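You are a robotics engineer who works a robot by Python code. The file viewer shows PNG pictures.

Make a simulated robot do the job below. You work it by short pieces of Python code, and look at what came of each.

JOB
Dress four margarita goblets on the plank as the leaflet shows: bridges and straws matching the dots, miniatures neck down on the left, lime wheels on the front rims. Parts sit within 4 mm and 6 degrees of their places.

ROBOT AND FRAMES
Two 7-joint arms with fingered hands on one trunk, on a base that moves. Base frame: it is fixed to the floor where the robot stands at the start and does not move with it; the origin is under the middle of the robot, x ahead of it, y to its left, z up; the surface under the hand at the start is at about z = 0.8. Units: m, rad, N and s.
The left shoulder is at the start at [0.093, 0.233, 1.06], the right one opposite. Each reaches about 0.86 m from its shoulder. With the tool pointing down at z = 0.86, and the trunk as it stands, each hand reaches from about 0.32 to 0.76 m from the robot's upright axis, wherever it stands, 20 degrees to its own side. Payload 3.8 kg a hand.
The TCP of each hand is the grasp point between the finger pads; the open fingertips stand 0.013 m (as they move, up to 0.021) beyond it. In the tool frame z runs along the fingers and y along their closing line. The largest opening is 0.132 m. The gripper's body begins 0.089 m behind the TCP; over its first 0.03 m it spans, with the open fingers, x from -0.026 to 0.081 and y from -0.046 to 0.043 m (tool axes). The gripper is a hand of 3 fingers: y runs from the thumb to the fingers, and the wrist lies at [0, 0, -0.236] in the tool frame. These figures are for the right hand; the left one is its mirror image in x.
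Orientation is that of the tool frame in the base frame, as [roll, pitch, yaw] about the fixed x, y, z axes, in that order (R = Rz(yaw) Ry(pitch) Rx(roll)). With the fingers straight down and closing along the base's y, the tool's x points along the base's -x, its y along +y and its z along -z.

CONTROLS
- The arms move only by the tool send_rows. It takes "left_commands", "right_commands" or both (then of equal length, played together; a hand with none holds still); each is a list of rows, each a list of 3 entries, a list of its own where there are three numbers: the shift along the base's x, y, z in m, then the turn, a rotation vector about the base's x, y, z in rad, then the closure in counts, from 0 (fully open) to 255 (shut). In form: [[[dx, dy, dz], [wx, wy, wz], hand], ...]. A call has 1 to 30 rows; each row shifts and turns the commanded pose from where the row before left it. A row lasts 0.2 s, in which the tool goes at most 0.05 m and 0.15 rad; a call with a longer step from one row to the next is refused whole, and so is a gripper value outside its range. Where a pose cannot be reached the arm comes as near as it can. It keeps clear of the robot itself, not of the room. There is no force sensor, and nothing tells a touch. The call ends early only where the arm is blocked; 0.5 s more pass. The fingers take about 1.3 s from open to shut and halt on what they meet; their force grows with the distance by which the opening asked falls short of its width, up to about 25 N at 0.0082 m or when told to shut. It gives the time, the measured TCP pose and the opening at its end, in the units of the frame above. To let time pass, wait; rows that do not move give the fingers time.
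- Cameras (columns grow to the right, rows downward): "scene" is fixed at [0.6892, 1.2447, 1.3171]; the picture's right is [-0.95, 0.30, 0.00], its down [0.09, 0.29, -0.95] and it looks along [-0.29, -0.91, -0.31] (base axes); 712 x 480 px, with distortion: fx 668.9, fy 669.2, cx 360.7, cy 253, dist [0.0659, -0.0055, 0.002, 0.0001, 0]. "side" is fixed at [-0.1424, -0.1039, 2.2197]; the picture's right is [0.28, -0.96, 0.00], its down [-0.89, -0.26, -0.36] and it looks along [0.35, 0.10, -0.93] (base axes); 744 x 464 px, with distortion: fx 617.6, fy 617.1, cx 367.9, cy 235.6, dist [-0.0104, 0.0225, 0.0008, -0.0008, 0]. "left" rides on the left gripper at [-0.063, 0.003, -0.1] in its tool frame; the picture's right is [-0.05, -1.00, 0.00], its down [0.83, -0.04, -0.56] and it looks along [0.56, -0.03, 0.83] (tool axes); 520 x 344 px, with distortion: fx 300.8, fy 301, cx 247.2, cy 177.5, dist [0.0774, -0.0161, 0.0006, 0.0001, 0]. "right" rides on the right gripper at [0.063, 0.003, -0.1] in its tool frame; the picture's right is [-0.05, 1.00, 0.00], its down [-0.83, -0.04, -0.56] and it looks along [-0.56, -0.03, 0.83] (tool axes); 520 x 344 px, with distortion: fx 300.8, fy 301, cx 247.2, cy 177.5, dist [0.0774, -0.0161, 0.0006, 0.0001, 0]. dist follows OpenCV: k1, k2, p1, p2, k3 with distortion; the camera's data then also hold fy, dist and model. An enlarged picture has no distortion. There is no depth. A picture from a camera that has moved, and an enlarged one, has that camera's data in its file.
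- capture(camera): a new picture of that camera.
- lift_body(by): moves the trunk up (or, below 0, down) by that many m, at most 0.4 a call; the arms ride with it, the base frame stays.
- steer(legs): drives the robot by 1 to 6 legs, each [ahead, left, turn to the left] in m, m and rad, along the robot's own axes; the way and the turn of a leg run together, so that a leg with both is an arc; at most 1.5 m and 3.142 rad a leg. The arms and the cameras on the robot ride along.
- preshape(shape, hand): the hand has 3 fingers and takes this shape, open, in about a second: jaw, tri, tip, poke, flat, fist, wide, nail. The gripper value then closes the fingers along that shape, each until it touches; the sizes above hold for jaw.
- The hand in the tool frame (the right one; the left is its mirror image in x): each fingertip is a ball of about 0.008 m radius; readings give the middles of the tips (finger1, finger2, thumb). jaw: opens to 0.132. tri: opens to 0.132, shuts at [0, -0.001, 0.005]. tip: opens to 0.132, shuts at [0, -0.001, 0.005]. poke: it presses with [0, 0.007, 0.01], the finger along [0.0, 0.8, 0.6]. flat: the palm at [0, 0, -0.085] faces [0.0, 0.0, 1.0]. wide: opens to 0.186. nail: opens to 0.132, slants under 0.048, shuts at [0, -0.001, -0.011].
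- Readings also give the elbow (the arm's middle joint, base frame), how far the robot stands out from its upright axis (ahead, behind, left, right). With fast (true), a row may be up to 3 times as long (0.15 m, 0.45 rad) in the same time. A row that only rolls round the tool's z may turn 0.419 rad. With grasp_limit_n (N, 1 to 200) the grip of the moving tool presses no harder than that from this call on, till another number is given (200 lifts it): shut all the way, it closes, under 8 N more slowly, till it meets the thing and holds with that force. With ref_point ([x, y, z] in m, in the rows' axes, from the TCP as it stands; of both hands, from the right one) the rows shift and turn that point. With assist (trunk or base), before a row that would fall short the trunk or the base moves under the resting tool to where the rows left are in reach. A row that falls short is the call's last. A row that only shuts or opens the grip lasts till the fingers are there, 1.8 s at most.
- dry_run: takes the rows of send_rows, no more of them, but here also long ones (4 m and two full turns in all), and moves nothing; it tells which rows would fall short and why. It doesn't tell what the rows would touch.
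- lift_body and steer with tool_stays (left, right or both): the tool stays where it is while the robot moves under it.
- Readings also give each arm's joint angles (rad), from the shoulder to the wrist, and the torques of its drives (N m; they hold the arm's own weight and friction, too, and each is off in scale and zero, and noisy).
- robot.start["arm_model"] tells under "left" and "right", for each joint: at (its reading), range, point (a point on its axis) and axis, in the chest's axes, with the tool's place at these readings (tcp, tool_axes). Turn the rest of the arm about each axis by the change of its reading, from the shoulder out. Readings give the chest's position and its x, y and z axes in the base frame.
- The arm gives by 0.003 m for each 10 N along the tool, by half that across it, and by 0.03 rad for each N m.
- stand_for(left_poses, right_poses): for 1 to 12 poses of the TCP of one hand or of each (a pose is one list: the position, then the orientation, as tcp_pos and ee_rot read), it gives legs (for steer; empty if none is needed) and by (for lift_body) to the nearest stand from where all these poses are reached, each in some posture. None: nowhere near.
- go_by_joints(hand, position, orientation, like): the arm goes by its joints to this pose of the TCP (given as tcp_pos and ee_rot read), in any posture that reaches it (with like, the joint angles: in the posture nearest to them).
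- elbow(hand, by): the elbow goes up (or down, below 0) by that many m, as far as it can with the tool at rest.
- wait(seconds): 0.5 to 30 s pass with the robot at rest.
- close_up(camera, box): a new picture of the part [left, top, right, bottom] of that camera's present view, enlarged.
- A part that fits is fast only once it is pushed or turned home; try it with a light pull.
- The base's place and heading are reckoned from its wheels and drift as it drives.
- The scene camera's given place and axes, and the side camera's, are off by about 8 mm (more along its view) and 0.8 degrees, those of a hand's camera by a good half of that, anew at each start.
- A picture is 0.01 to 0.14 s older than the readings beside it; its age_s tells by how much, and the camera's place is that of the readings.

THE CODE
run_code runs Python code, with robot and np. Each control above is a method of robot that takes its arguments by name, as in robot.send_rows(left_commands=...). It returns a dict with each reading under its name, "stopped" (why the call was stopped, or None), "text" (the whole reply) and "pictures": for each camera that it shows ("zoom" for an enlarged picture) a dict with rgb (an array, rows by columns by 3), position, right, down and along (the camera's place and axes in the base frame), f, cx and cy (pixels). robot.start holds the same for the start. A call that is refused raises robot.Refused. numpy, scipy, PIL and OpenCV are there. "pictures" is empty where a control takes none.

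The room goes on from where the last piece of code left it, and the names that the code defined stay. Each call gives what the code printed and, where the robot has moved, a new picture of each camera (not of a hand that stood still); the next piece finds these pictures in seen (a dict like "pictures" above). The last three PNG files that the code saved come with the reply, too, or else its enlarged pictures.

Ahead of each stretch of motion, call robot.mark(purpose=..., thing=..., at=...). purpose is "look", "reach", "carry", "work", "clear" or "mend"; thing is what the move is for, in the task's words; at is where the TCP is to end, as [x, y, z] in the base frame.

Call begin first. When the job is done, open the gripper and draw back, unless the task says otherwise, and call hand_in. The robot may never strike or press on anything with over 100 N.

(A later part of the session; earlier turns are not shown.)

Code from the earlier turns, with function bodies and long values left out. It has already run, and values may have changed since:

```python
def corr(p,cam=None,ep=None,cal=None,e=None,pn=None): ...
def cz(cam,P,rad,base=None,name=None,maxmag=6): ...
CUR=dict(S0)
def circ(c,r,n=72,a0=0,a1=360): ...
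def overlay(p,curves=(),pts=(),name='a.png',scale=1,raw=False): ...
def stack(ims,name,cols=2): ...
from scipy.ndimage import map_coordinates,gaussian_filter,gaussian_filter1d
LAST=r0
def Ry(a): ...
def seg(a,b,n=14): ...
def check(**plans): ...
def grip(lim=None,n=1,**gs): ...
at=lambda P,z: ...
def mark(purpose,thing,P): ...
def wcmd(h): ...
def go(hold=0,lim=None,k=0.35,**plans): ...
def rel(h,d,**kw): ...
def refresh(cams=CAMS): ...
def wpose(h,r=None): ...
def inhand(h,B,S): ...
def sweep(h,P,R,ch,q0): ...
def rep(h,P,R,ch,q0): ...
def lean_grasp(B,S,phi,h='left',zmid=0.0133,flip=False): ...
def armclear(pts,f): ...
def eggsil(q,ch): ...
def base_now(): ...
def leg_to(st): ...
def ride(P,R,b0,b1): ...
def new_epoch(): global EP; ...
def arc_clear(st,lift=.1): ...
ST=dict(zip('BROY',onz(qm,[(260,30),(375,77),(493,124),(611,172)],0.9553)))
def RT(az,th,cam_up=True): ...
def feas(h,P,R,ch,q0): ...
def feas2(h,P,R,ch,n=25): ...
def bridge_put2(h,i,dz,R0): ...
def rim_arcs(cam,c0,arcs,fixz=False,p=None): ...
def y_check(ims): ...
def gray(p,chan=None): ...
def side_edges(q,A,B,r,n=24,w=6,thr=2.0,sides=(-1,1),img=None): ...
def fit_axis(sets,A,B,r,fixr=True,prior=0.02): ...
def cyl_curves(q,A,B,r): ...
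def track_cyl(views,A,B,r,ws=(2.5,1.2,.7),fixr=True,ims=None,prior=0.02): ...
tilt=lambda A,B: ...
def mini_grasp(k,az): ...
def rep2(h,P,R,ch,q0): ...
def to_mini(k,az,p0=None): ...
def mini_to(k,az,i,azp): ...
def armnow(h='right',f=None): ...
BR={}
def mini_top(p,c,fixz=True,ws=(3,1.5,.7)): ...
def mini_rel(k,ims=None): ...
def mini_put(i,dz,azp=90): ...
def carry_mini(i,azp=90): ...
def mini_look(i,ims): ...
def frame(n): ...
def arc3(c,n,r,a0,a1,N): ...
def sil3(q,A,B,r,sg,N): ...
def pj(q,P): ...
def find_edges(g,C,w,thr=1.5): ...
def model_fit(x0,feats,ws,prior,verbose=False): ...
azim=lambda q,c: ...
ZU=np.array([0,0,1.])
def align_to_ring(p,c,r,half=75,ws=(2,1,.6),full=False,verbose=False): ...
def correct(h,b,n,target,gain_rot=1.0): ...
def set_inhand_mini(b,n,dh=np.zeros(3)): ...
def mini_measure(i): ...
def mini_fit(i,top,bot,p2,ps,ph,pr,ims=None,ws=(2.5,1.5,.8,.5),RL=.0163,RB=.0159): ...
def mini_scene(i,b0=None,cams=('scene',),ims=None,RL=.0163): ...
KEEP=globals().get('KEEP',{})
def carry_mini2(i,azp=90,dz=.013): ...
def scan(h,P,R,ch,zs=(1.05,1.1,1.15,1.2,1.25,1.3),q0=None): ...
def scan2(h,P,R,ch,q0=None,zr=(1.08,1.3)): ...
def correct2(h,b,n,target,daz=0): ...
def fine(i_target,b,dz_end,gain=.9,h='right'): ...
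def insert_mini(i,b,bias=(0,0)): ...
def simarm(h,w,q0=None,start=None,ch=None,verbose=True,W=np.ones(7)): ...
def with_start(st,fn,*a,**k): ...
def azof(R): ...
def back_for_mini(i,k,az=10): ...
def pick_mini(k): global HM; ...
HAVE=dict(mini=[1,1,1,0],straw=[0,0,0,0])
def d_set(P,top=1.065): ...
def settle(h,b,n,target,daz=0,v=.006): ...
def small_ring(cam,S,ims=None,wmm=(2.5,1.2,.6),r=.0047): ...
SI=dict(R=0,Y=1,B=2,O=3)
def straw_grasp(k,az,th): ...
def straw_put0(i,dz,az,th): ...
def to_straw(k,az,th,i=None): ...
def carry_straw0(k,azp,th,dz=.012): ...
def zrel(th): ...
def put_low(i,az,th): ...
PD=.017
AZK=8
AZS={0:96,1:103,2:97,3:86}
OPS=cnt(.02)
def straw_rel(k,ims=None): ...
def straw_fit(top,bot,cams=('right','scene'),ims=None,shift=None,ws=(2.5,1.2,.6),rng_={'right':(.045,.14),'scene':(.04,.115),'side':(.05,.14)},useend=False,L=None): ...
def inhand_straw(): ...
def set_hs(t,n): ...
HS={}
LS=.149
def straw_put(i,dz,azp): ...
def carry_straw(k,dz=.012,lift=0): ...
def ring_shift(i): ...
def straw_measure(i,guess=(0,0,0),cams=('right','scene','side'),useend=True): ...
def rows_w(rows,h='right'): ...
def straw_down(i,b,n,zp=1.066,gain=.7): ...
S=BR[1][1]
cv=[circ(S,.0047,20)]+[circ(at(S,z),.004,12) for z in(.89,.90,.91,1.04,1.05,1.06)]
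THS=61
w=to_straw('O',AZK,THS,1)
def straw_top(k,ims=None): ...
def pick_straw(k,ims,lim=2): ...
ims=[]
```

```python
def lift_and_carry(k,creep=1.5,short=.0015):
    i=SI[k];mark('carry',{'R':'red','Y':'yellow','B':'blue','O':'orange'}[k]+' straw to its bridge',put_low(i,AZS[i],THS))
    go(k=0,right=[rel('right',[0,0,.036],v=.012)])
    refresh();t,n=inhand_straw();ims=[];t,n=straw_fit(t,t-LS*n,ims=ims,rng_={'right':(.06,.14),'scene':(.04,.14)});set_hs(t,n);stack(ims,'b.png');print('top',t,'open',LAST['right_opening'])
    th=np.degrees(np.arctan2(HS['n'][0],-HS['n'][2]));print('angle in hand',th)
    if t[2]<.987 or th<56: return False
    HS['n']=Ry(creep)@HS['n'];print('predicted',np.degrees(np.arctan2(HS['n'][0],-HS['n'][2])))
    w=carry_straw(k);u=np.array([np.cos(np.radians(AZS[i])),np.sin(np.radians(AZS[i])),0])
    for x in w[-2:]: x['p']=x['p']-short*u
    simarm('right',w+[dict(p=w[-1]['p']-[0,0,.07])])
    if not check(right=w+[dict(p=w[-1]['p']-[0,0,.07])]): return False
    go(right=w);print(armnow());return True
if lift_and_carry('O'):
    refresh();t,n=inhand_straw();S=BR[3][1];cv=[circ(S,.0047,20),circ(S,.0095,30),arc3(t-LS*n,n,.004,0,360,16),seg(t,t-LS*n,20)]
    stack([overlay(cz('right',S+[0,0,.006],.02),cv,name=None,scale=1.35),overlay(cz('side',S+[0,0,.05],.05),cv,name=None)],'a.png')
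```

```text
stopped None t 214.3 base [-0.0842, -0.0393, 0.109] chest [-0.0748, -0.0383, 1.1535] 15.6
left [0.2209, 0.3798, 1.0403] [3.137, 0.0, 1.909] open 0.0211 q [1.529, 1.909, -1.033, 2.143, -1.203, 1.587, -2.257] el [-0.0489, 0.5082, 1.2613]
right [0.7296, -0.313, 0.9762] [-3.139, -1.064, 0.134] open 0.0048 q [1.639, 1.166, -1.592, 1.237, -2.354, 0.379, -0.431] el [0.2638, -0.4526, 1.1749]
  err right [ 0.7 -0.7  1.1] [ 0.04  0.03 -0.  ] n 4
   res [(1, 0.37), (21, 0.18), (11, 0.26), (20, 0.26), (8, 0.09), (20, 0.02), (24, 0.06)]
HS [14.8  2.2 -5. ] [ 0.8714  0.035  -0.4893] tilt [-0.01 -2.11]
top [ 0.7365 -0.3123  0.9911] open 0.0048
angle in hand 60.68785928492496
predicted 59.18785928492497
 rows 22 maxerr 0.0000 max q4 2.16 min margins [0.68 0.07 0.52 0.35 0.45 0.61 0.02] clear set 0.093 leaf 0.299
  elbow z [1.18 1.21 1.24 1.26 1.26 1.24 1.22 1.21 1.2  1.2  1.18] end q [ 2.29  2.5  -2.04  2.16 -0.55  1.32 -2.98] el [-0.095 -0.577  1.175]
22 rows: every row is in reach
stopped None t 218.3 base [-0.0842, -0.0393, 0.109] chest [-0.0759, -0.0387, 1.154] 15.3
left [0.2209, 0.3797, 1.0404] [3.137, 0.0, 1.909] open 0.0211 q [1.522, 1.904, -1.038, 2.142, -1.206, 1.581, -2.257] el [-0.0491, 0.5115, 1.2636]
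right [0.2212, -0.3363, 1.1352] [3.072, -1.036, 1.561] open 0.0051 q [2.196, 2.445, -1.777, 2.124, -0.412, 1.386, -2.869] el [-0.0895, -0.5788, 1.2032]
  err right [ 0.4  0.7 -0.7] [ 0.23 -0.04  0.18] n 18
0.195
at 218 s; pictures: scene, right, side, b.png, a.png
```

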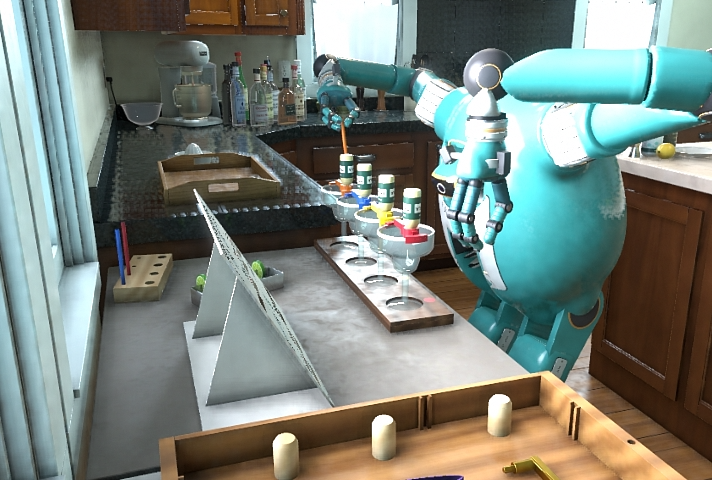

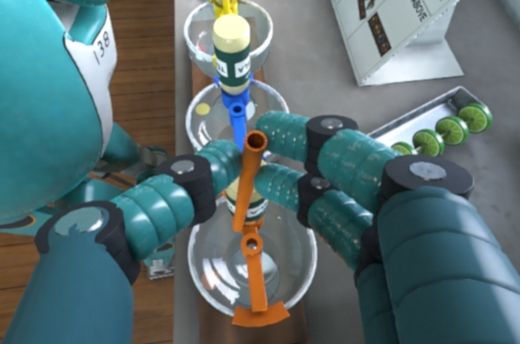

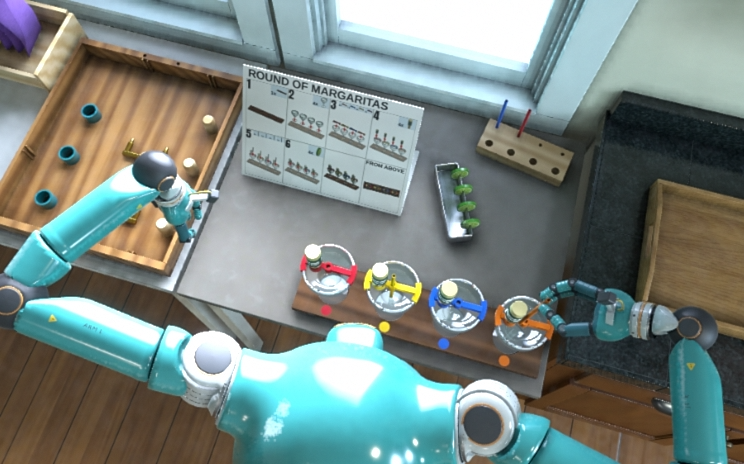

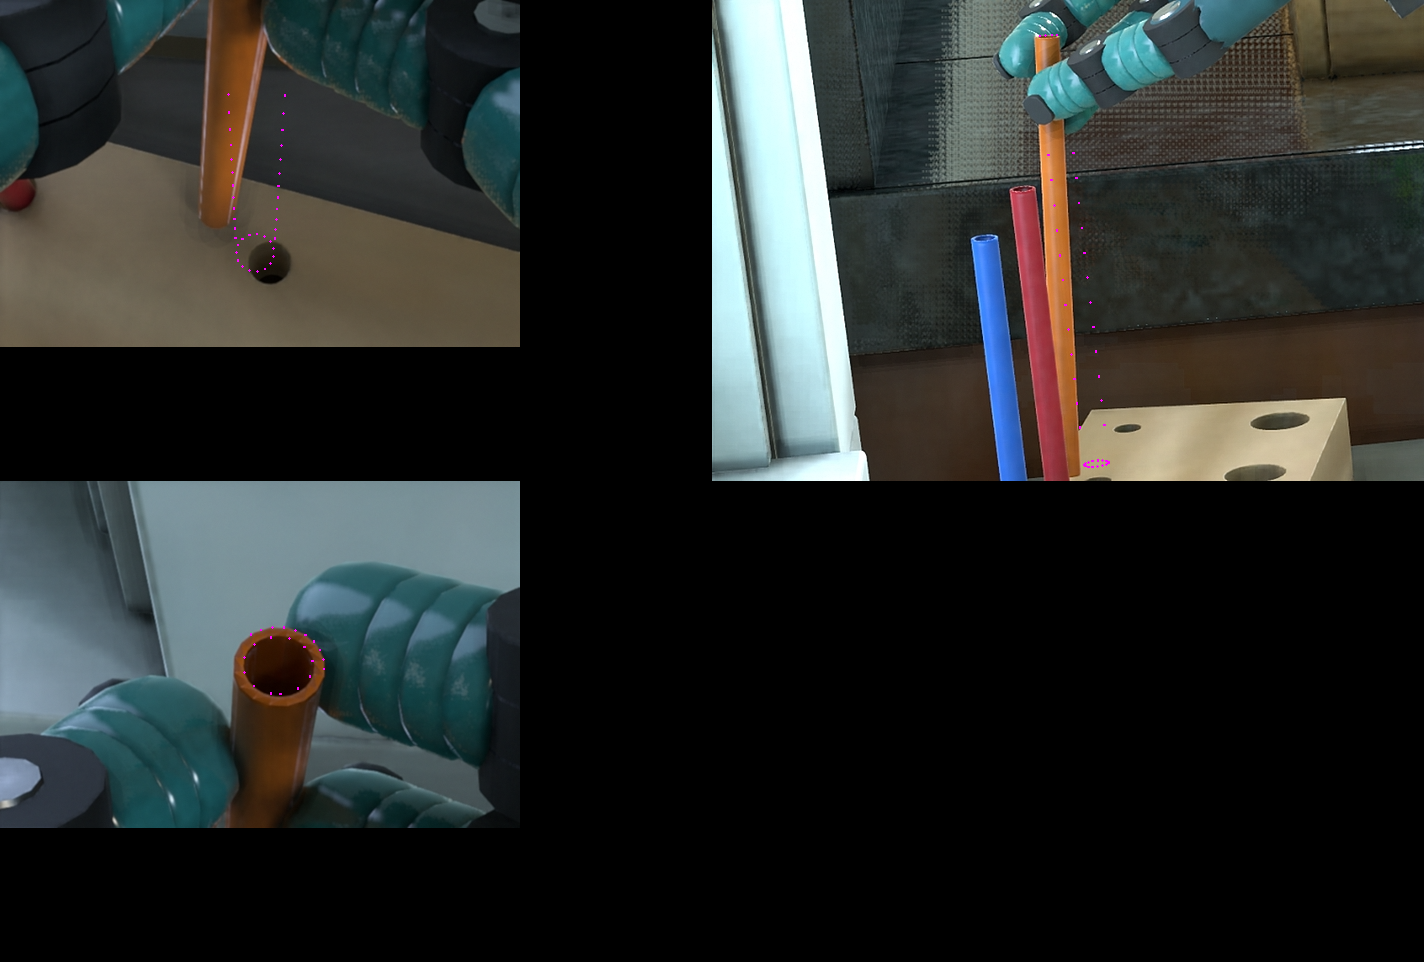

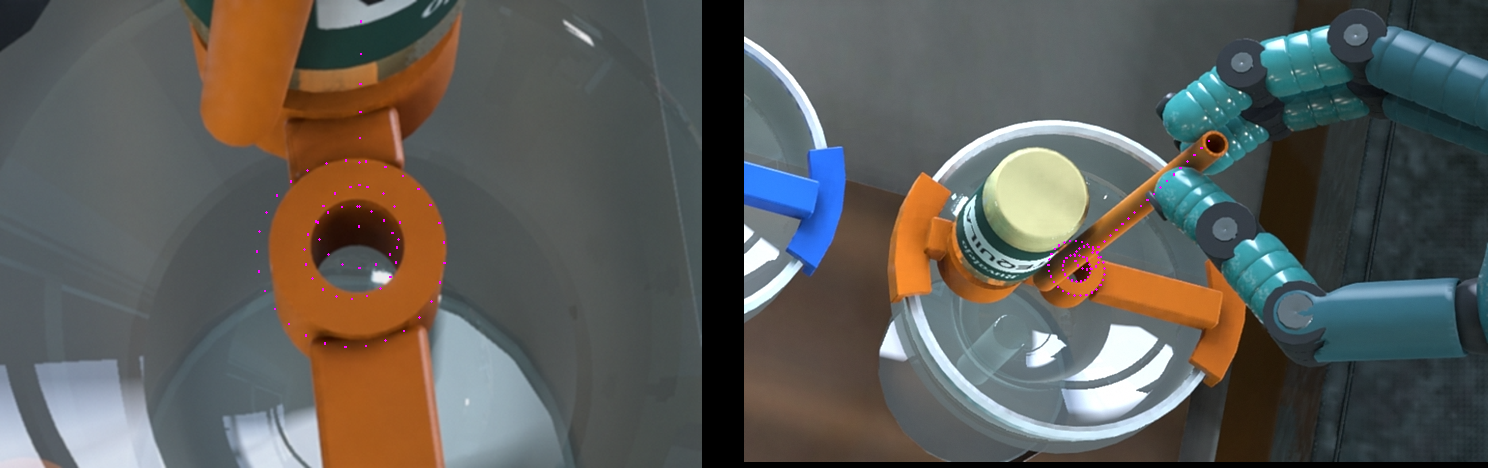

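```python
def straw_search(top,bot,cams,shift=None,rng_=None,span=.022,step=.001):
    n0=(top-bot)/np.linalg.norm(top-bot);V=[]
    for c in cams:
        a,b=rng_[c];p=cz(c,top-n0*(a+b)/2,.045 if c=='right' else .06);q=dict(corr(p))
        if c=='right' and shift is not None: q['position']=q['position']-shift
        V.append((q,gray(p),a,b))
    d=np.arange(-span,span+1e-6,step);G=np.array([[x,y,0] for x in d for y in d]);Nn=top-(bot+G);Nn/=np.linalg.norm(Nn,axis=1)[:,None];sc=np.zeros(len(G))
    for q,g,a,b in V:
        s=np.linspace(a,b,14);C=top-s[None,:,None]*Nn[:,None,:];side=np.cross(Nn,top-q['position']);side/=np.linalg.norm(side,axis=1)[:,None]
        def I(o):
            uv=pj(q,(C+o*side[:,None,:]).reshape(-1,3));return np.stack([map_coordinates(g[...,j],[uv[:,1],uv[:,0]],order=1,mode='nearest') for j in range(3)],-1).reshape(len(G),len(s),3)
        l,r,c_=I(-.0027),I(.0027),I(0);e=np.minimum(np.linalg.norm(l-I(-.0053),axis=2),70)+np.minimum(np.linalg.norm(r-I(.0053),axis=2),70)
        ch=lambda X:X/(X.sum(-1,keepdims=True)+1e-6);sat=np.minimum.reduce([np.ptp(ch(X),axis=2) for X in(l,r,c_)])
        sc+=(e*np.clip(sat/.25,.1,1)).mean(1)
    j=sc.argmax();print('   search',(G[j]*1000).round(0),round(sc[j]));return top-LS*Nn[j]
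def straw_measure(i,cams=('right','scene','side'),useend=True,span=.02):
    refresh();t,n=inhand_straw();S=BR[i][1];dh=ring_shift(i)
    t=t-dh;vis=max(.05,t[2]-1.073);rg={'right':(.065,.135),'scene':(.042,vis),'side':(.08,.13)}
    bot=straw_search(t,t-LS*n,cams,dh,rg,span=span)
    t,n=straw_fit(t,bot,cams=cams,shift=dh,ws=(2.2,1.4,.8),rng_=rg,useend=False)
    print('   sides only: foot-ring',((t-LS*n-S)*1000).round(2))
    ims=[];t,n=straw_fit(t,t-LS*n,cams=cams,ims=ims,shift=dh,ws=(.8,.5),rng_=rg,useend=useend)
    b=t-LS*n;print('foot-ring mm',((b-S)*1000).round(2));stack(ims,'a.png');set_hs(t+dh,n);print('angle in hand %.1f'%np.degrees(np.arctan2(HS['n'][0],-HS['n'][2])));return b,n
b,n=straw_measure(3);print(LAST['right_fingertips'])
```

```text
ring seen off by [0.7 1.8 0. ] 0.18
   search [-9. 14.  0.] 342
   res [(24, 0.24), (24, 0.1), (24, 0.23), (24, 0.11), (8, 0.08), (24, 0.18), (24, 0.18), (20, 0.11), (24, 0.09)]
   sides only: foot-ring [-9.95 12.23 13.46]
   res [(24, 0.13), (24, 0.07), (8, 0.32), (24, 0.3), (24, 0.15), (8, 0.08), (24, 0.15), (24, 0.09), (20, 0.12), (24, 0.09)]
foot-ring mm [-9.87 12.01 13.39]
HS [14.2  2.8 -6.4] [ 0.7969  0.1114 -0.5937] tilt [ 3.95 -6.34]
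angle in hand 53.3
[[0.0127, 0.0108, 0.005], [-0.0119, 0.0088, 0.0053], [0.0006, -0.0115, 0.0045]]
at 218 s; pictures: a.png
```

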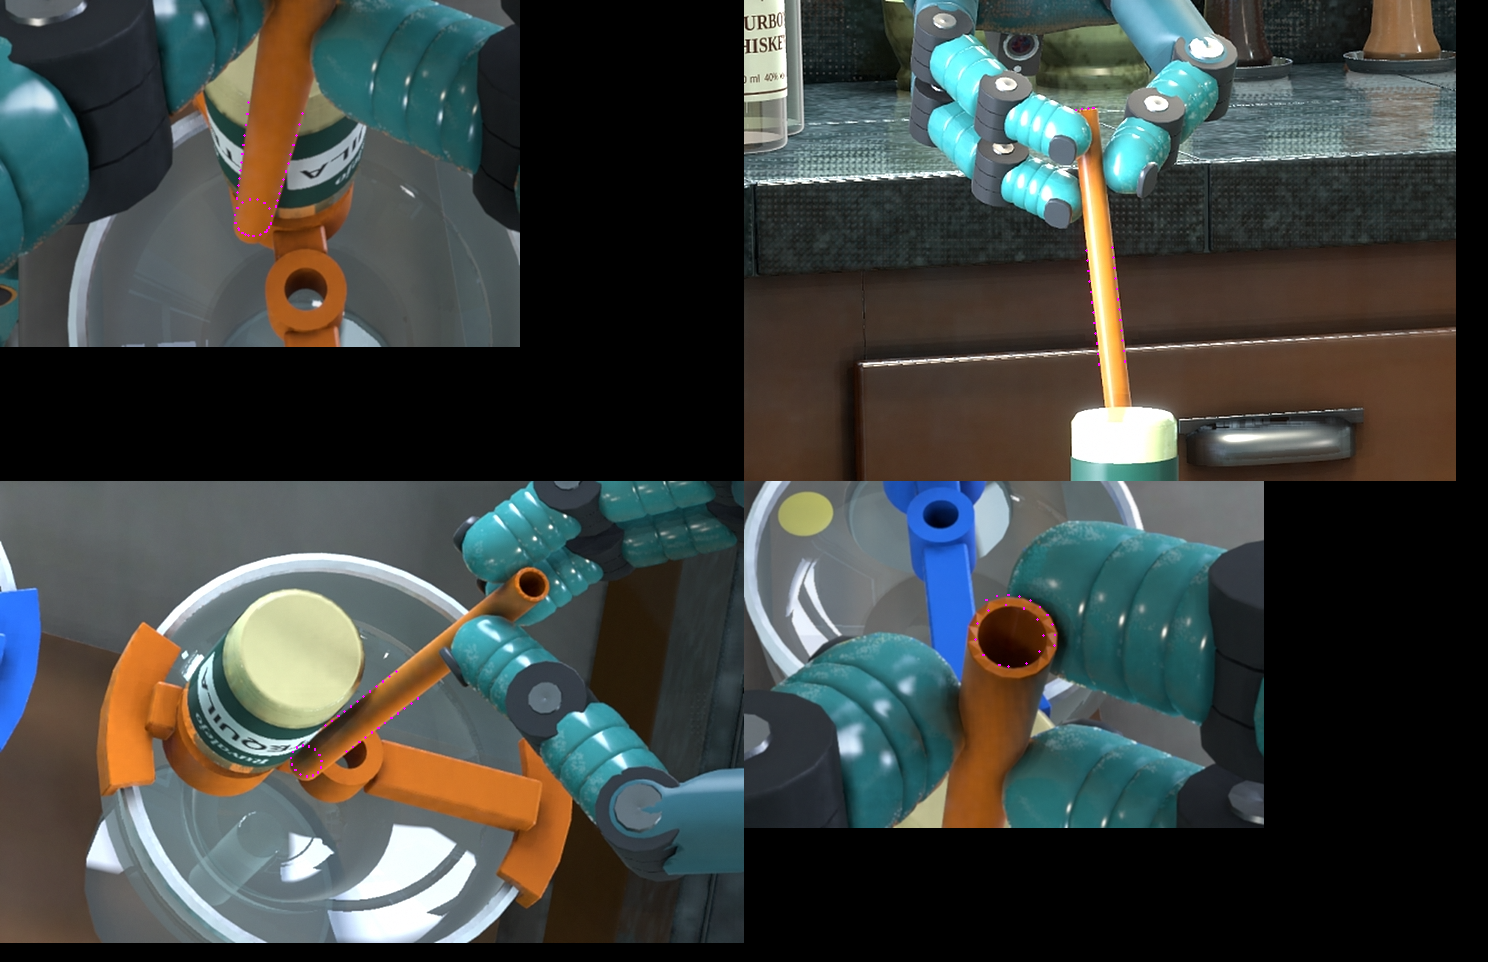

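```python
def ring_shift(i,ims=None):
    S=BR[i][1];p=cz('right',S,.02);q=corr(p);g=gray(p);a=azim(q,S)
    F=[(q,g,lambda x,q:arc3(np.r_[x[:2],S[2]],ZU,.0047,a-80,a+80,24),1)]+[(q,g,lambda x,q,a0=a0:arc3(np.r_[x[:2],S[2]],ZU,x[2],a0-40,a0+40,16),1) for a0 in(-10,190)]
    x=model_fit(np.r_[S[:2],.009],F,(1.8,1.,.5),np.array([.004,.004,.0004]),True);c=np.r_[x[:2],S[2]]
    if ims is not None: ims.append(overlay(q,[fn(x,q) for _,_,fn,_ in F],name=None,raw=True))
    print('ring seen off by',((c-S)*1000).round(1),'r out',round(x[2]*1000,2));return c-S
b,n=straw_measure(3)
w=settle('right',b,n,BR[3][1]+[0,-.002,.006],v=.004)
simarm('right',w+[dict(p=w[-1]['p']-[0,0,.065])])
if check(right=w+[dict(p=w[-1]['p']-[0,0,.065])]):
    go(k=0,right=w);print(LAST['right_fingertips'])
    b,n=straw_measure(3,span=.012)
```

```text
res [(24, 0.02), (16, 0.03), (16, 0.03)]
ring seen off by [0.7 0.6 0. ] r out 9.0
   search [ 0. -3.  0.] 340
   res [(24, 0.03), (24, 0.07), (24, 0.04), (24, 0.04), (8, 0.08), (24, 0.03), (24, 0.04), (20, 0.04), (22, 0.02)]
   sides only: foot-ring [-10.27  11.96  13.45]
   res [(24, 0.04), (24, 0.07), (14, 0.09), (24, 0.07), (24, 0.01), (8, 0.13), (24, 0.06), (24, 0.03), (20, 0.05), (24, 0.01)]
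foot-ring mm [-10.27  11.9   13.38]
HS [14.1  3.  -6.6] [ 0.8016  0.1148 -0.5867] tilt [ 4.17 -5.87]
angle in hand 53.8
 rows 10 maxerr 0.0000 max q4 2.22 min margins [0.73 0.07 0.61 0.3  2.25 0.62 0.02] clear set 0.195 leaf 0.586
  elbow z [1.2  1.2  1.2  1.2  1.19] end q [ 2.23  2.5  -1.96  2.22 -0.62  1.28 -2.98] el [-0.101 -0.575  1.184]
10 rows: every row is in reach
stopped None t 219.6 base [-0.0842, -0.0393, 0.109] chest [-0.0748, -0.039, 1.1537] 15.4
left [0.2208, 0.3798, 1.0404] [3.137, 0.0, 1.909] open 0.0211 q [1.525, 1.906, -1.035, 2.142, -1.204, 1.583, -2.257] el [-0.0477, 0.5071, 1.2602]
right [0.2209, -0.3372, 1.1295] [2.958, -0.931, 1.655] open 0.0047 q [2.208, 2.461, -1.723, 2.168, -0.503, 1.375, -2.85] el [-0.094, -0.5761, 1.1992]
  err right [-0.6 -0.1 -0.1] [0.16 0.29 0.05] n 4
[[0.0127, 0.0108, 0.005], [-0.0119, 0.0088, 0.0053], [0.0006, -0.0115, 0.0045]]
   res [(24, 0.02), (16, 0.02), (16, 0.04)]
ring seen off by [-0.  -0.3  0. ] r out 8.96
   search [2. 3. 0.] 358
   res [(24, 0.03), (24, 0.02), (24, 0.04), (24, 0.11), (8, 0.34), (24, 0.03), (24, 0.06), (20, 0.04), (22, 0.03)]
   sides only: foot-ring [-0.08  0.61  5.69]
   res [(24, 0.02), (24, 0.02), (14, 0.03), (24, 0.07), (24, 0.08), (8, 0.2), (24, 0.01), (24, 0.07), (20, 0.04), (24, 0.02)]
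foot-ring mm [-0.1   0.55  5.64]
HS [13.7  3.  -6.7] [ 0.7872  0.1119 -0.6065] tilt [ 0.08 -1.37]
angle in hand 52.4
at 220 s; pictures: scene, right, side, a.png
```

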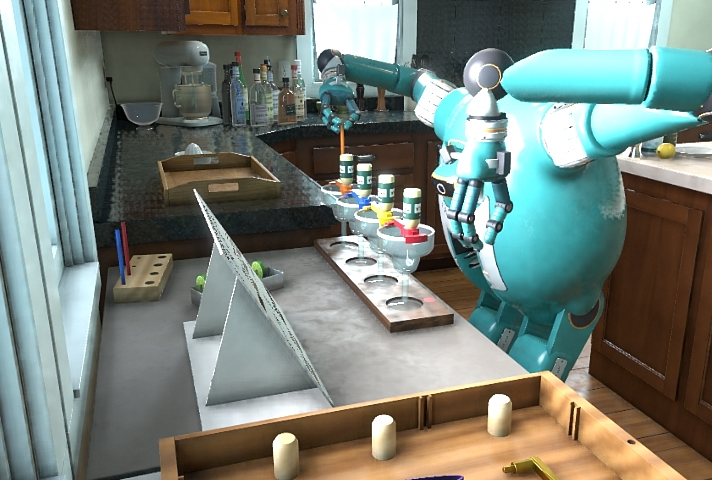

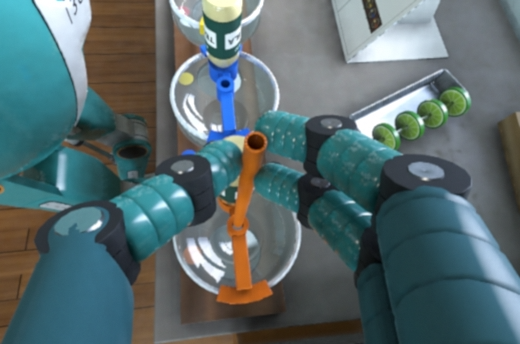

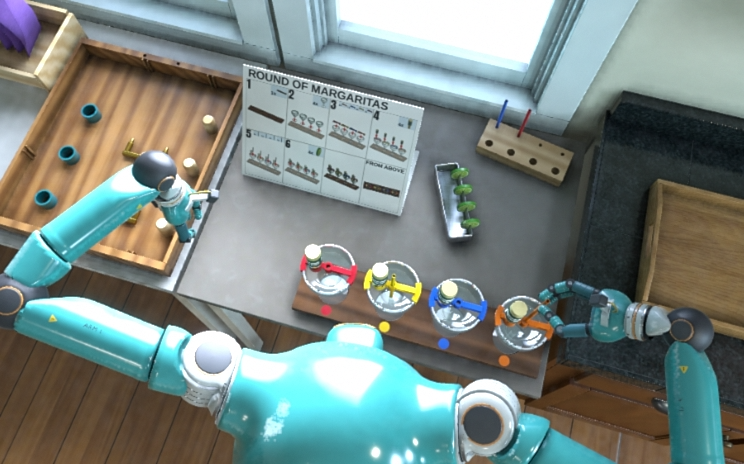

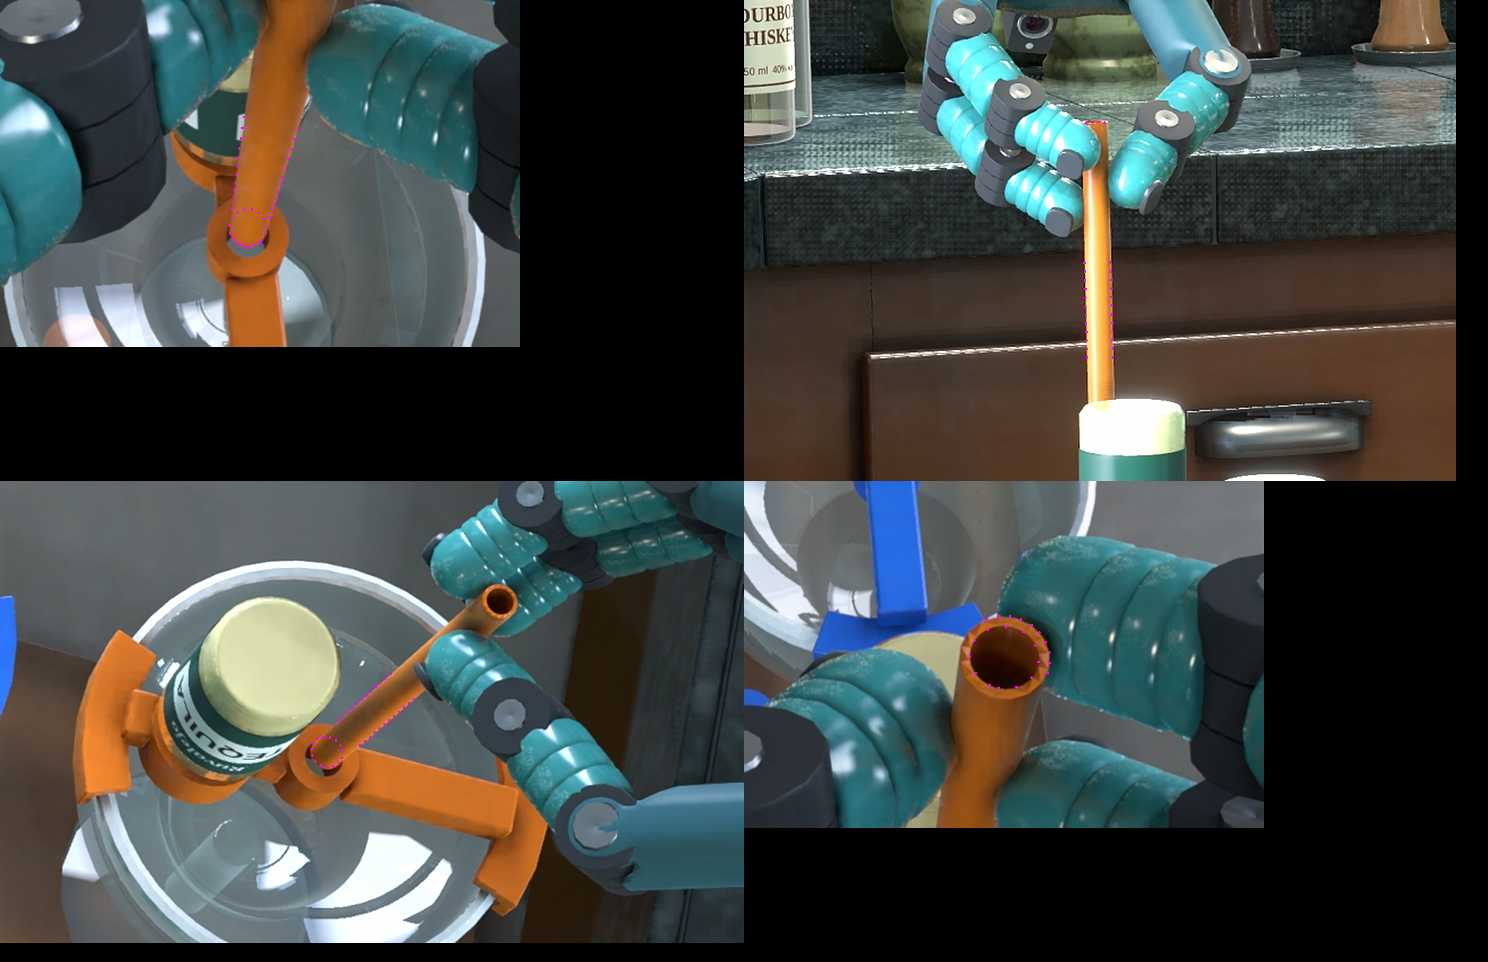

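```python
def dip(i,b,lead=.0009):
    d=BR[i][1]-b;u=wpose('right')[1][:,2]*[1,1,0];u/=np.linalg.norm(u);lat=np.r_[d[:2],0]-lead*u
    rows_w([lat*.85+[0,0,min(d[2]+.0011,-.0004)],lat*.15-.0005*u+[0,0,-.0035],[0,0,-.003]])
    b,n=straw_measure(i,useend=False,span=.006);e=b-BR[i][1]
    return b,n,(e[2]<-.0035 and np.linalg.norm(e[:2])<.0013)
b,n,ok=dip(3,b)
if ok:
    w=straw_down(3,b,n);simarm('right',w)
    if check(right=w):
        go(k=0,right=w)
        refresh();t,n=inhand_straw();S=BR[3][1];cv=[circ(S,.0047,20),seg(t,t-LS*n,20)]
        stack([overlay(cz('right',S+[0,0,.03],.04),cv,name=None,scale=1.35),overlay(cz('scene',S+[0,0,.02],.1),cv,name=None)],'b.png')
```

```text
stopped None t 220.5 base [-0.0842, -0.0393, 0.109] chest [-0.0747, -0.039, 1.1537] 15.4
left [0.221, 0.3798, 1.0403] [3.137, 0.0, 1.909] open 0.0211 q [1.525, 1.906, -1.035, 2.142, -1.204, 1.583, -2.257] el [-0.0477, 0.5071, 1.2602]
right [0.2195, -0.3396, 1.1189] [2.947, -0.927, 1.661] open 0.0047 q [2.199, 2.475, -1.754, 2.178, -0.518, 1.361, -2.887] el [-0.0956, -0.5769, 1.196]
   res [(24, 0.2), (16, 0.06), (16, 0.04)]
ring seen off by [0.  0.4 0. ] r out 9.02
   search [1. 0. 0.] 332
   res [(24, 0.08), (24, 0.1), (24, 0.03), (24, 0.18), (8, 0.1), (24, 0.05), (24, 0.05), (20, 0.22), (24, 0.23)]
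   sides only: foot-ring [-0.44 -0.4  -5.3 ]
   res [(24, 0.07), (24, 0.08), (24, 0.14), (24, 0.22), (8, 0.12), (24, 0.05), (24, 0.07), (20, 0.12), (23, 0.09)]
foot-ring mm [-0.36 -0.41 -5.32]
HS [13.2  3.3 -6.2] [ 0.7807  0.1157 -0.6141] tilt [-0.16 -1.84]
angle in hand 51.8
 rows 6 maxerr 0.0000 max q4 2.23 min margins [0.77 0.08 0.67 0.28 2.26 0.66 0.02] clear set 0.193 leaf 0.585
  elbow z [1.2 1.2 1.2] end q [ 2.17  2.48 -1.89  2.23 -0.6   1.26 -2.98] el [-0.1   -0.575  1.196]
6 rows: every row is in reach
stopped None t 221.9 base [-0.0842, -0.0393, 0.109] chest [-0.0748, -0.039, 1.1537] 15.4
left [0.2209, 0.3798, 1.0404] [3.137, 0.0, 1.909] open 0.0211 q [1.525, 1.906, -1.035, 2.142, -1.204, 1.583, -2.257] el [-0.0477, 0.5071, 1.2602]
right [0.2218, -0.3367, 1.0682] [2.958, -0.911, 1.655] open 0.0047 q [2.154, 2.48, -1.885, 2.225, -0.588, 1.26, -2.993] el [-0.1009, -0.574, 1.1983]
  err right [-0.1 -1.5  0.1] [0.3  0.08 0.05] n 6
at 222 s; pictures: scene, right, side, a.png, b.png
```

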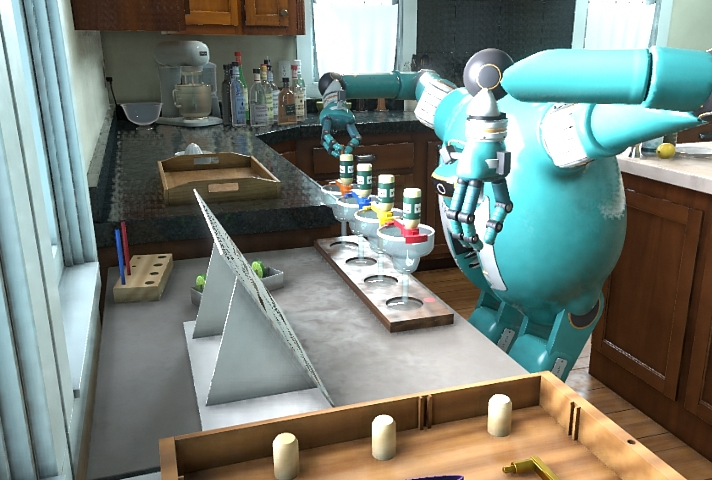

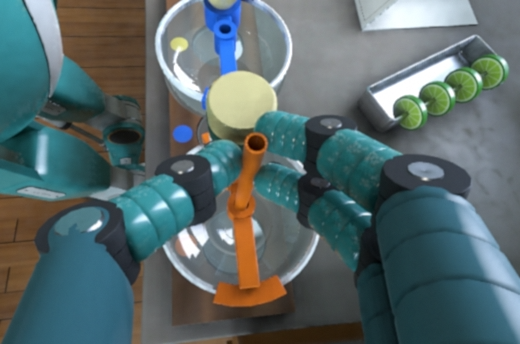

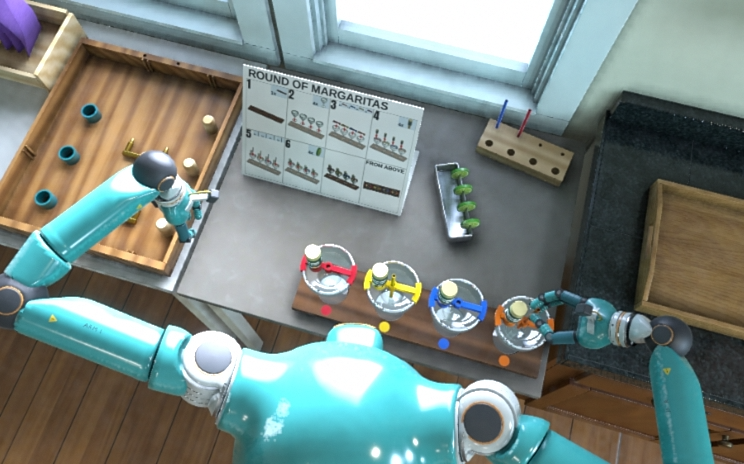

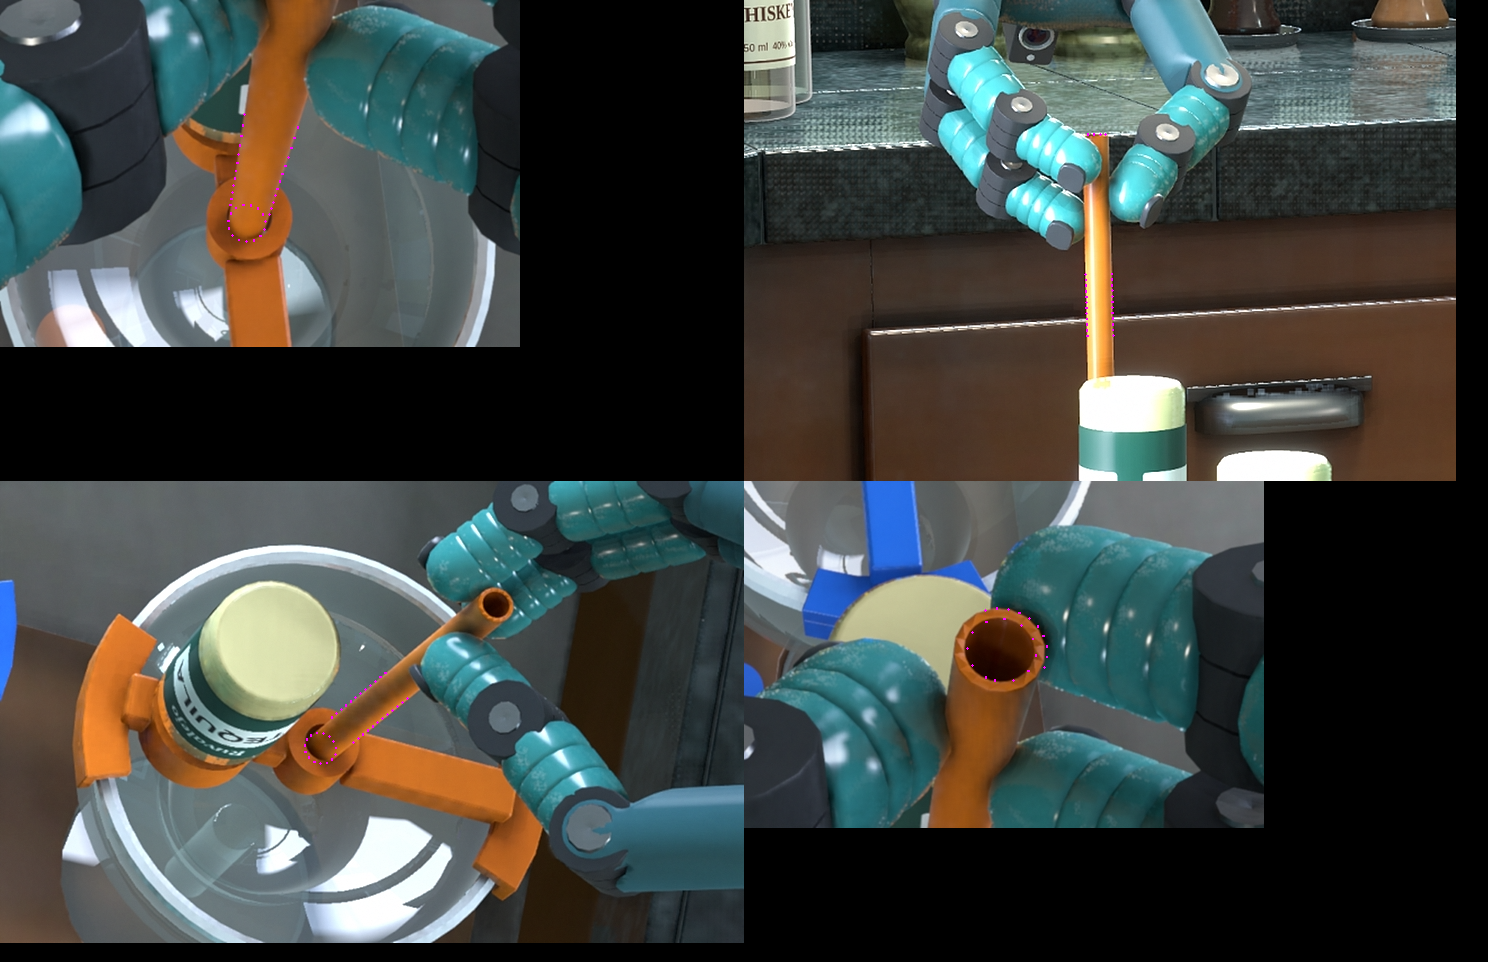

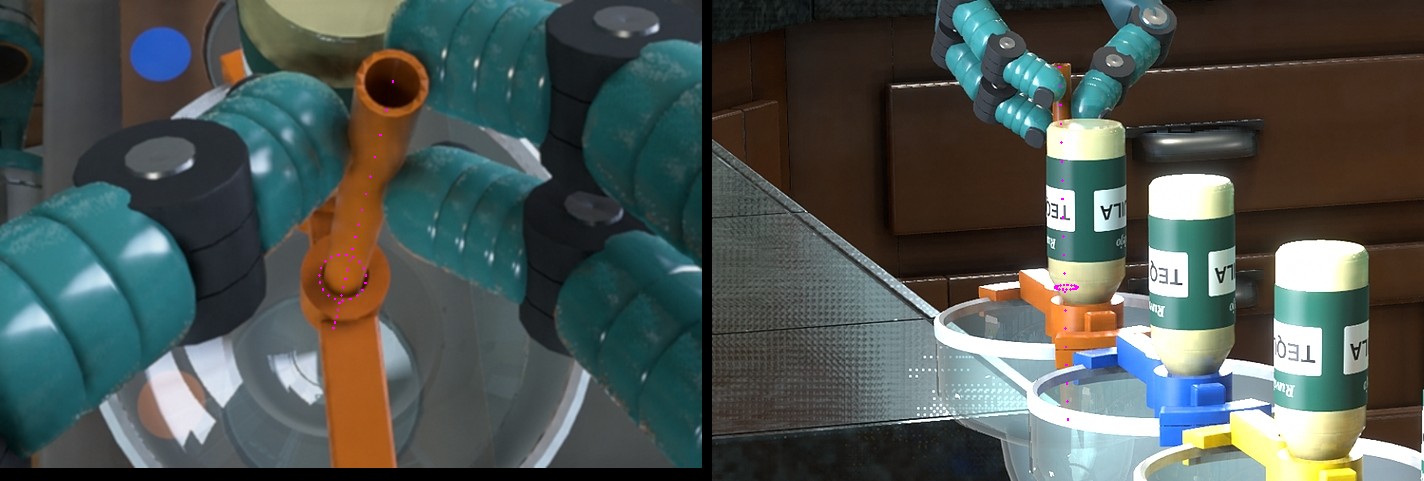

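```python
mark('clear','orange straw',wcmd('right')[0]+[0,-.012,.03])
grip(lim=4,right=OPS);HAVE['straw'][3]=1
refresh();KEEP['limes6']=dict(CUR['right']);KEEP['limes6z']=cz('right',np.array([.534,-.157,.84]),.085)
def straw_seat(i,ims):
    S=BR[i][1];ims.append(overlay(cz('side',S+[0,0,.0],.05),[circ(at(S,1.048),.004,12),circ(at(S,.899),.004,12)],name=None))
THS=61
w=to_straw('R',AZK,THS,3);simarm('right',w+[dict(p=straw_grasp('R',AZK,THS)[0])])
ims=[overlay(cz('right',BR[3][1]+[0,0,.03],.04),[circ(at(BR[3][1],1.048),.004,12)],name=None)]
if check(right=w):
    mark('reach','red straw',straw_grasp('R',AZK,THS)[0])
    go(right=w);print(armnow())
    refresh();c,mid=straw_rel('R',ims);straw_seat(3,ims)
stack(ims,'a.png')
```

```text
stopped None t 223.1 base [-0.0842, -0.0393, 0.109] chest [-0.0748, -0.039, 1.1537] 15.4
left [0.2209, 0.3798, 1.0404] [3.137, 0.0, 1.909] open 0.0211 q [1.525, 1.906, -1.035, 2.142, -1.204, 1.583, -2.257] el [-0.0477, 0.5071, 1.2602]
right [0.2217, -0.3366, 1.0685] [2.958, -0.907, 1.654] open 0.0198 q [2.154, 2.48, -1.883, 2.225, -0.588, 1.262, -2.991] el [-0.1009, -0.574, 1.1983]
right [[0.0113, 0.0167, 0.005], [-0.0123, 0.018, 0.0061], [0.0001, -0.0186, 0.0039]]
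 rows 20 maxerr 0.0000 max q4 2.22 min margins [0.8  0.08 0.71 0.29 0.28 0.69 0.03] clear set 0.056 leaf 0.234
  elbow z [1.2  1.2  1.22 1.24 1.26 1.25 1.23 1.2  1.17 1.15] end q [ 1.59  1.01 -1.55  1.17 -2.53  0.45 -0.28] el [ 0.284 -0.416  1.15 ]
18 rows: every row is in reach
stopped None t 227.2 base [-0.0842, -0.0393, 0.109] chest [-0.0747, -0.039, 1.1536] 15.5
left [0.2209, 0.3798, 1.0404] [3.137, 0.0, 1.909] open 0.0211 q [1.525, 1.906, -1.035, 2.143, -1.204, 1.583, -2.257] el [-0.0477, 0.5071, 1.2602]
right [0.7083, -0.2574, 0.9575] [-3.135, -1.068, 0.138] open 0.0204 q [1.51, 1.114, -1.393, 1.37, -2.569, 0.562, -0.318] el [0.2625, -0.4481, 1.1483]
  err right [-0.2  0.6 -0.2] [ 0.21 -0.16  0.43] n 18
0.071
straw top R [ 0.747  -0.251   0.9553] 225.4 [-0.1 -0.1  0. ]
straw-mid fwd 30.2 right -0.1 up -0.6
at 227 s; pictures: scene, right, side, a.png
```

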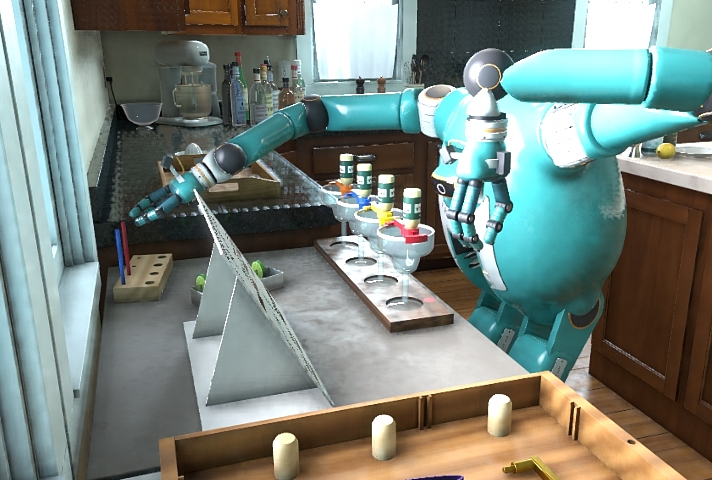

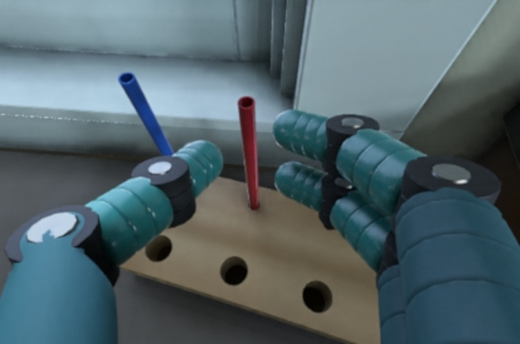

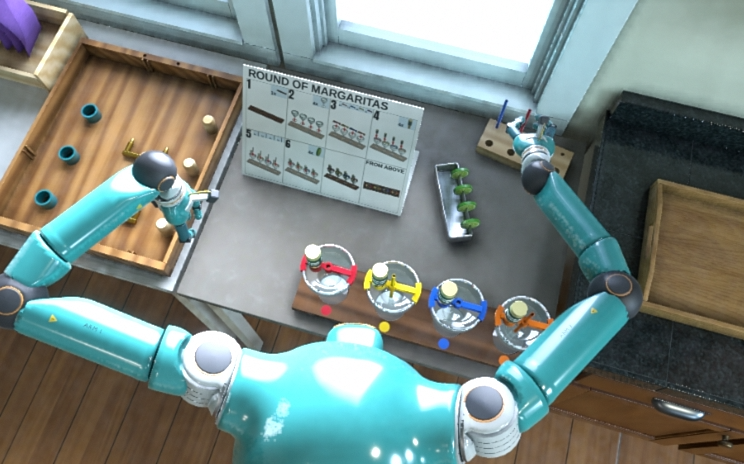

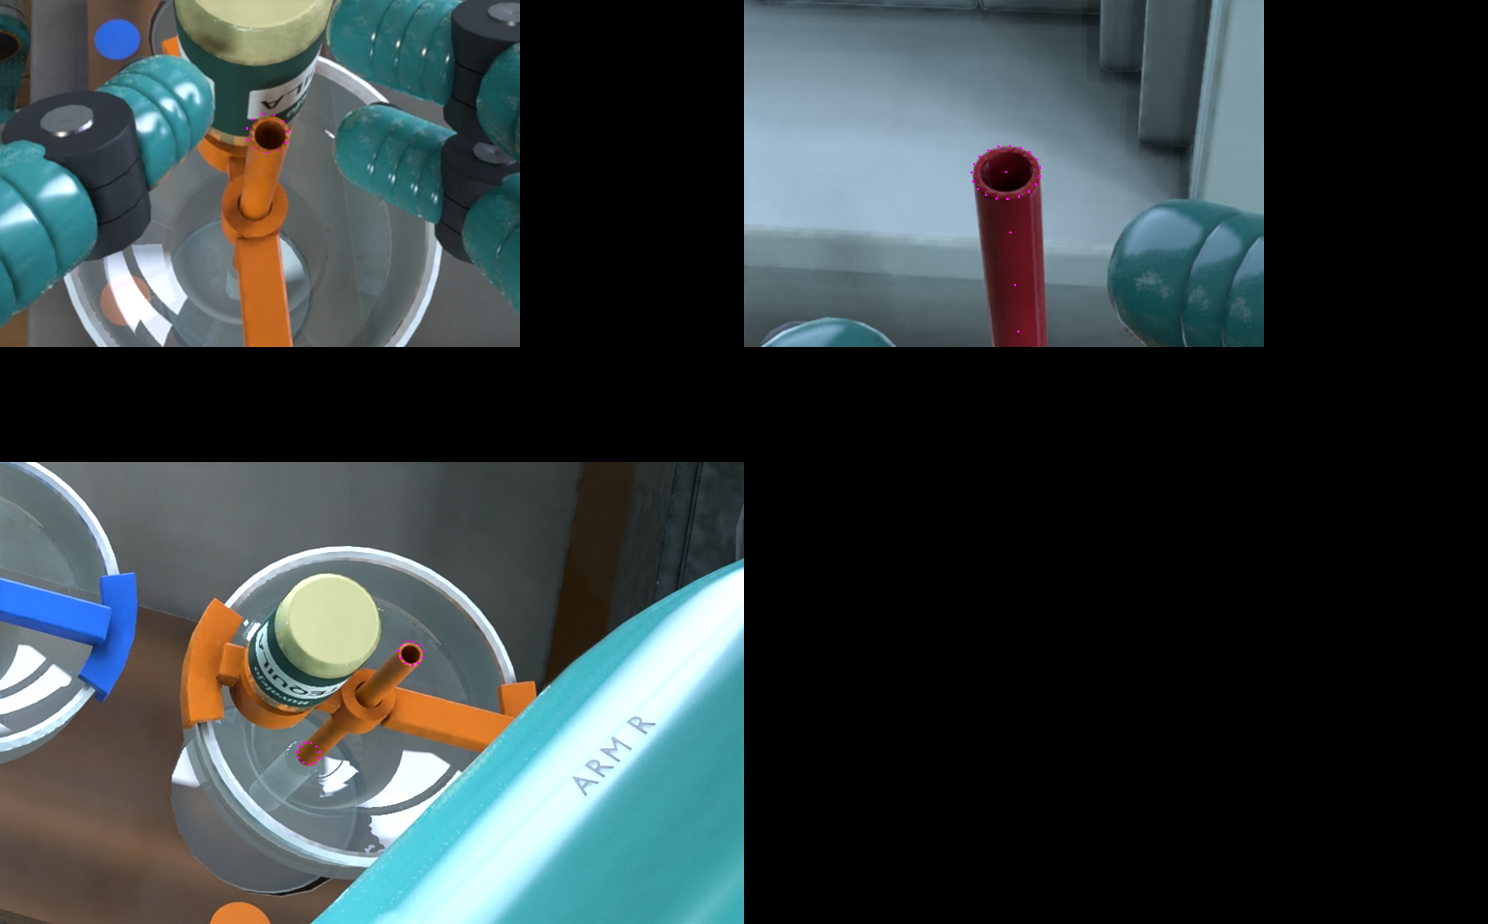

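```python
def pick_straw(k,ims):
    c,mid=straw_rel(k);R=RT(AZK,THS)
    go(right=[dict(p=c-[0,0,PD+.0005]-.0047*R[:,2]+[.0004,0,0],R=R,v=.011)])
    refresh();c,mid=straw_rel(k);d=c-mid
    if np.linalg.norm(d[:2])>.0018 or d[2]<.0145: print('off');return False
    grip(lim=4,right=249);refresh();c,mid=straw_rel(k)
    t,n=straw_fit(c,c-[0,0,LS],rng_={'right':(.06,.11),'scene':(.04,.115)},ws=(1.5,.8,.5));set_hs(t,n)
    i=SI[k];mark('carry',{'R':'red','Y':'yellow','B':'blue','O':'orange'}[k]+' straw to its bridge',put_low(i,AZS[i],THS))
    go(k=0,right=[rel('right',[0,0,.036],v=.012)])
    refresh();t,n=inhand_straw();rg={'right':(.06,.14),'scene':(.04,.14)}
    bot=straw_search(t,t-LS*n,('right','scene'),None,rg,span=.018)
    t,n=straw_fit(t,bot,ims=ims,rng_=rg,ws=(2.2,1.2,.6));set_hs(t,n);print('top',t,LAST['right_opening'],LAST['right_fingertips'],'angle in hand',np.degrees(np.arctan2(HS['n'][0],-HS['n'][2])));return True
ims=[];ok=pick_straw('R',ims);stack(ims,'a.png')
```

```text
straw top R [ 0.747  -0.251   0.9553] 221.4 [-0.1 -0.1  0. ]
straw-mid fwd 30.2 right -0.1 up -0.6
stopped None t 228.5 base [-0.0842, -0.0393, 0.109] chest [-0.0748, -0.0391, 1.1536] 15.5
left [0.2209, 0.3797, 1.0404] [3.137, 0.0, 1.909] open 0.0211 q [1.525, 1.906, -1.035, 2.143, -1.204, 1.583, -2.257] el [-0.0477, 0.5071, 1.2602]
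right [0.74, -0.2542, 0.9411] [3.138, -1.062, 0.136] open 0.0204 q [1.525, 1.0, -1.424, 1.159, -2.501, 0.48, -0.398] el [0.2806, -0.415, 1.1357]
  err right [ 0.6 -0.3  1. ] [-0.12  0.14 -0.2 ] n 4
straw top R [ 0.7482 -0.2502  0.9553] 242.7 [1.1 0.6 0. ]
straw-mid fwd 0.0 right -1.1 up 16.3
stopped None t 229.7 base [-0.0842, -0.0393, 0.109] chest [-0.0747, -0.039, 1.1536] 15.5
left [0.2209, 0.3798, 1.0404] [3.137, 0.0, 1.909] open 0.0211 q [1.525, 1.906, -1.035, 2.142, -1.204, 1.583, -2.257] el [-0.0477, 0.5071, 1.2602]
right [0.74, -0.2543, 0.9413] [3.136, -1.062, 0.138] open 0.0065 q [1.525, 1.0, -1.422, 1.161, -2.503, 0.48, -0.396] el [0.2806, -0.415, 1.1357]
right [[0.0112, 0.0096, 0.0042], [-0.0123, 0.0097, 0.0054], [-0.0003, -0.0096, 0.0028]]
straw top R [ 0.7481 -0.2526  0.9553] 227.6 [ 1.  -1.7  0. ]
straw-mid fwd -0.3 right 1.1 up 16.1
   res [(24, 0.05), (24, 0.44), (24, 0.13), (24, 0.06), (8, 0.3), (20, 0.03), (24, 0.06)]
HS [14.1  1.1 -4.1] [ 0.8709  0.0209 -0.4909] tilt [-0.2  -1.07]
stopped None t 231.0 base [-0.0842, -0.0393, 0.109] chest [-0.0746, -0.039, 1.1535] 15.5
left [0.2209, 0.3798, 1.0403] [3.137, 0.0, 1.909] open 0.0211 q [1.525, 1.906, -1.035, 2.143, -1.204, 1.583, -2.257] el [-0.0477, 0.5071, 1.2602]
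right [0.7399, -0.2541, 0.9764] [3.138, -1.062, 0.136] open 0.0062 q [1.611, 1.042, -1.475, 1.204, -2.407, 0.506, -0.433] el [0.2813, -0.4198, 1.1629]
  err right [ 0.3 -0.1 -0. ] [-0.08  0.09 -0.13] n 4
   search [3. 5. 0.] 241
   res [(24, 0.03), (24, 0.09), (24, 0.09), (24, 0.07), (8, 0.11), (20, 0.03), (24, 0.05)]
HS [13.8  1.7 -4.1] [ 0.8569  0.056  -0.5125] tilt [-1.39 -3.36]
top [ 0.7468 -0.2527  0.9914] 0.0062 [[0.0112, 0.0096, 0.0042], [-0.0123, 0.0097, 0.0054], [-0.0003, -0.0096, 0.0028]] angle in hand 59.11723533247979
at 231 s; pictures: scene, right, side, a.png
```

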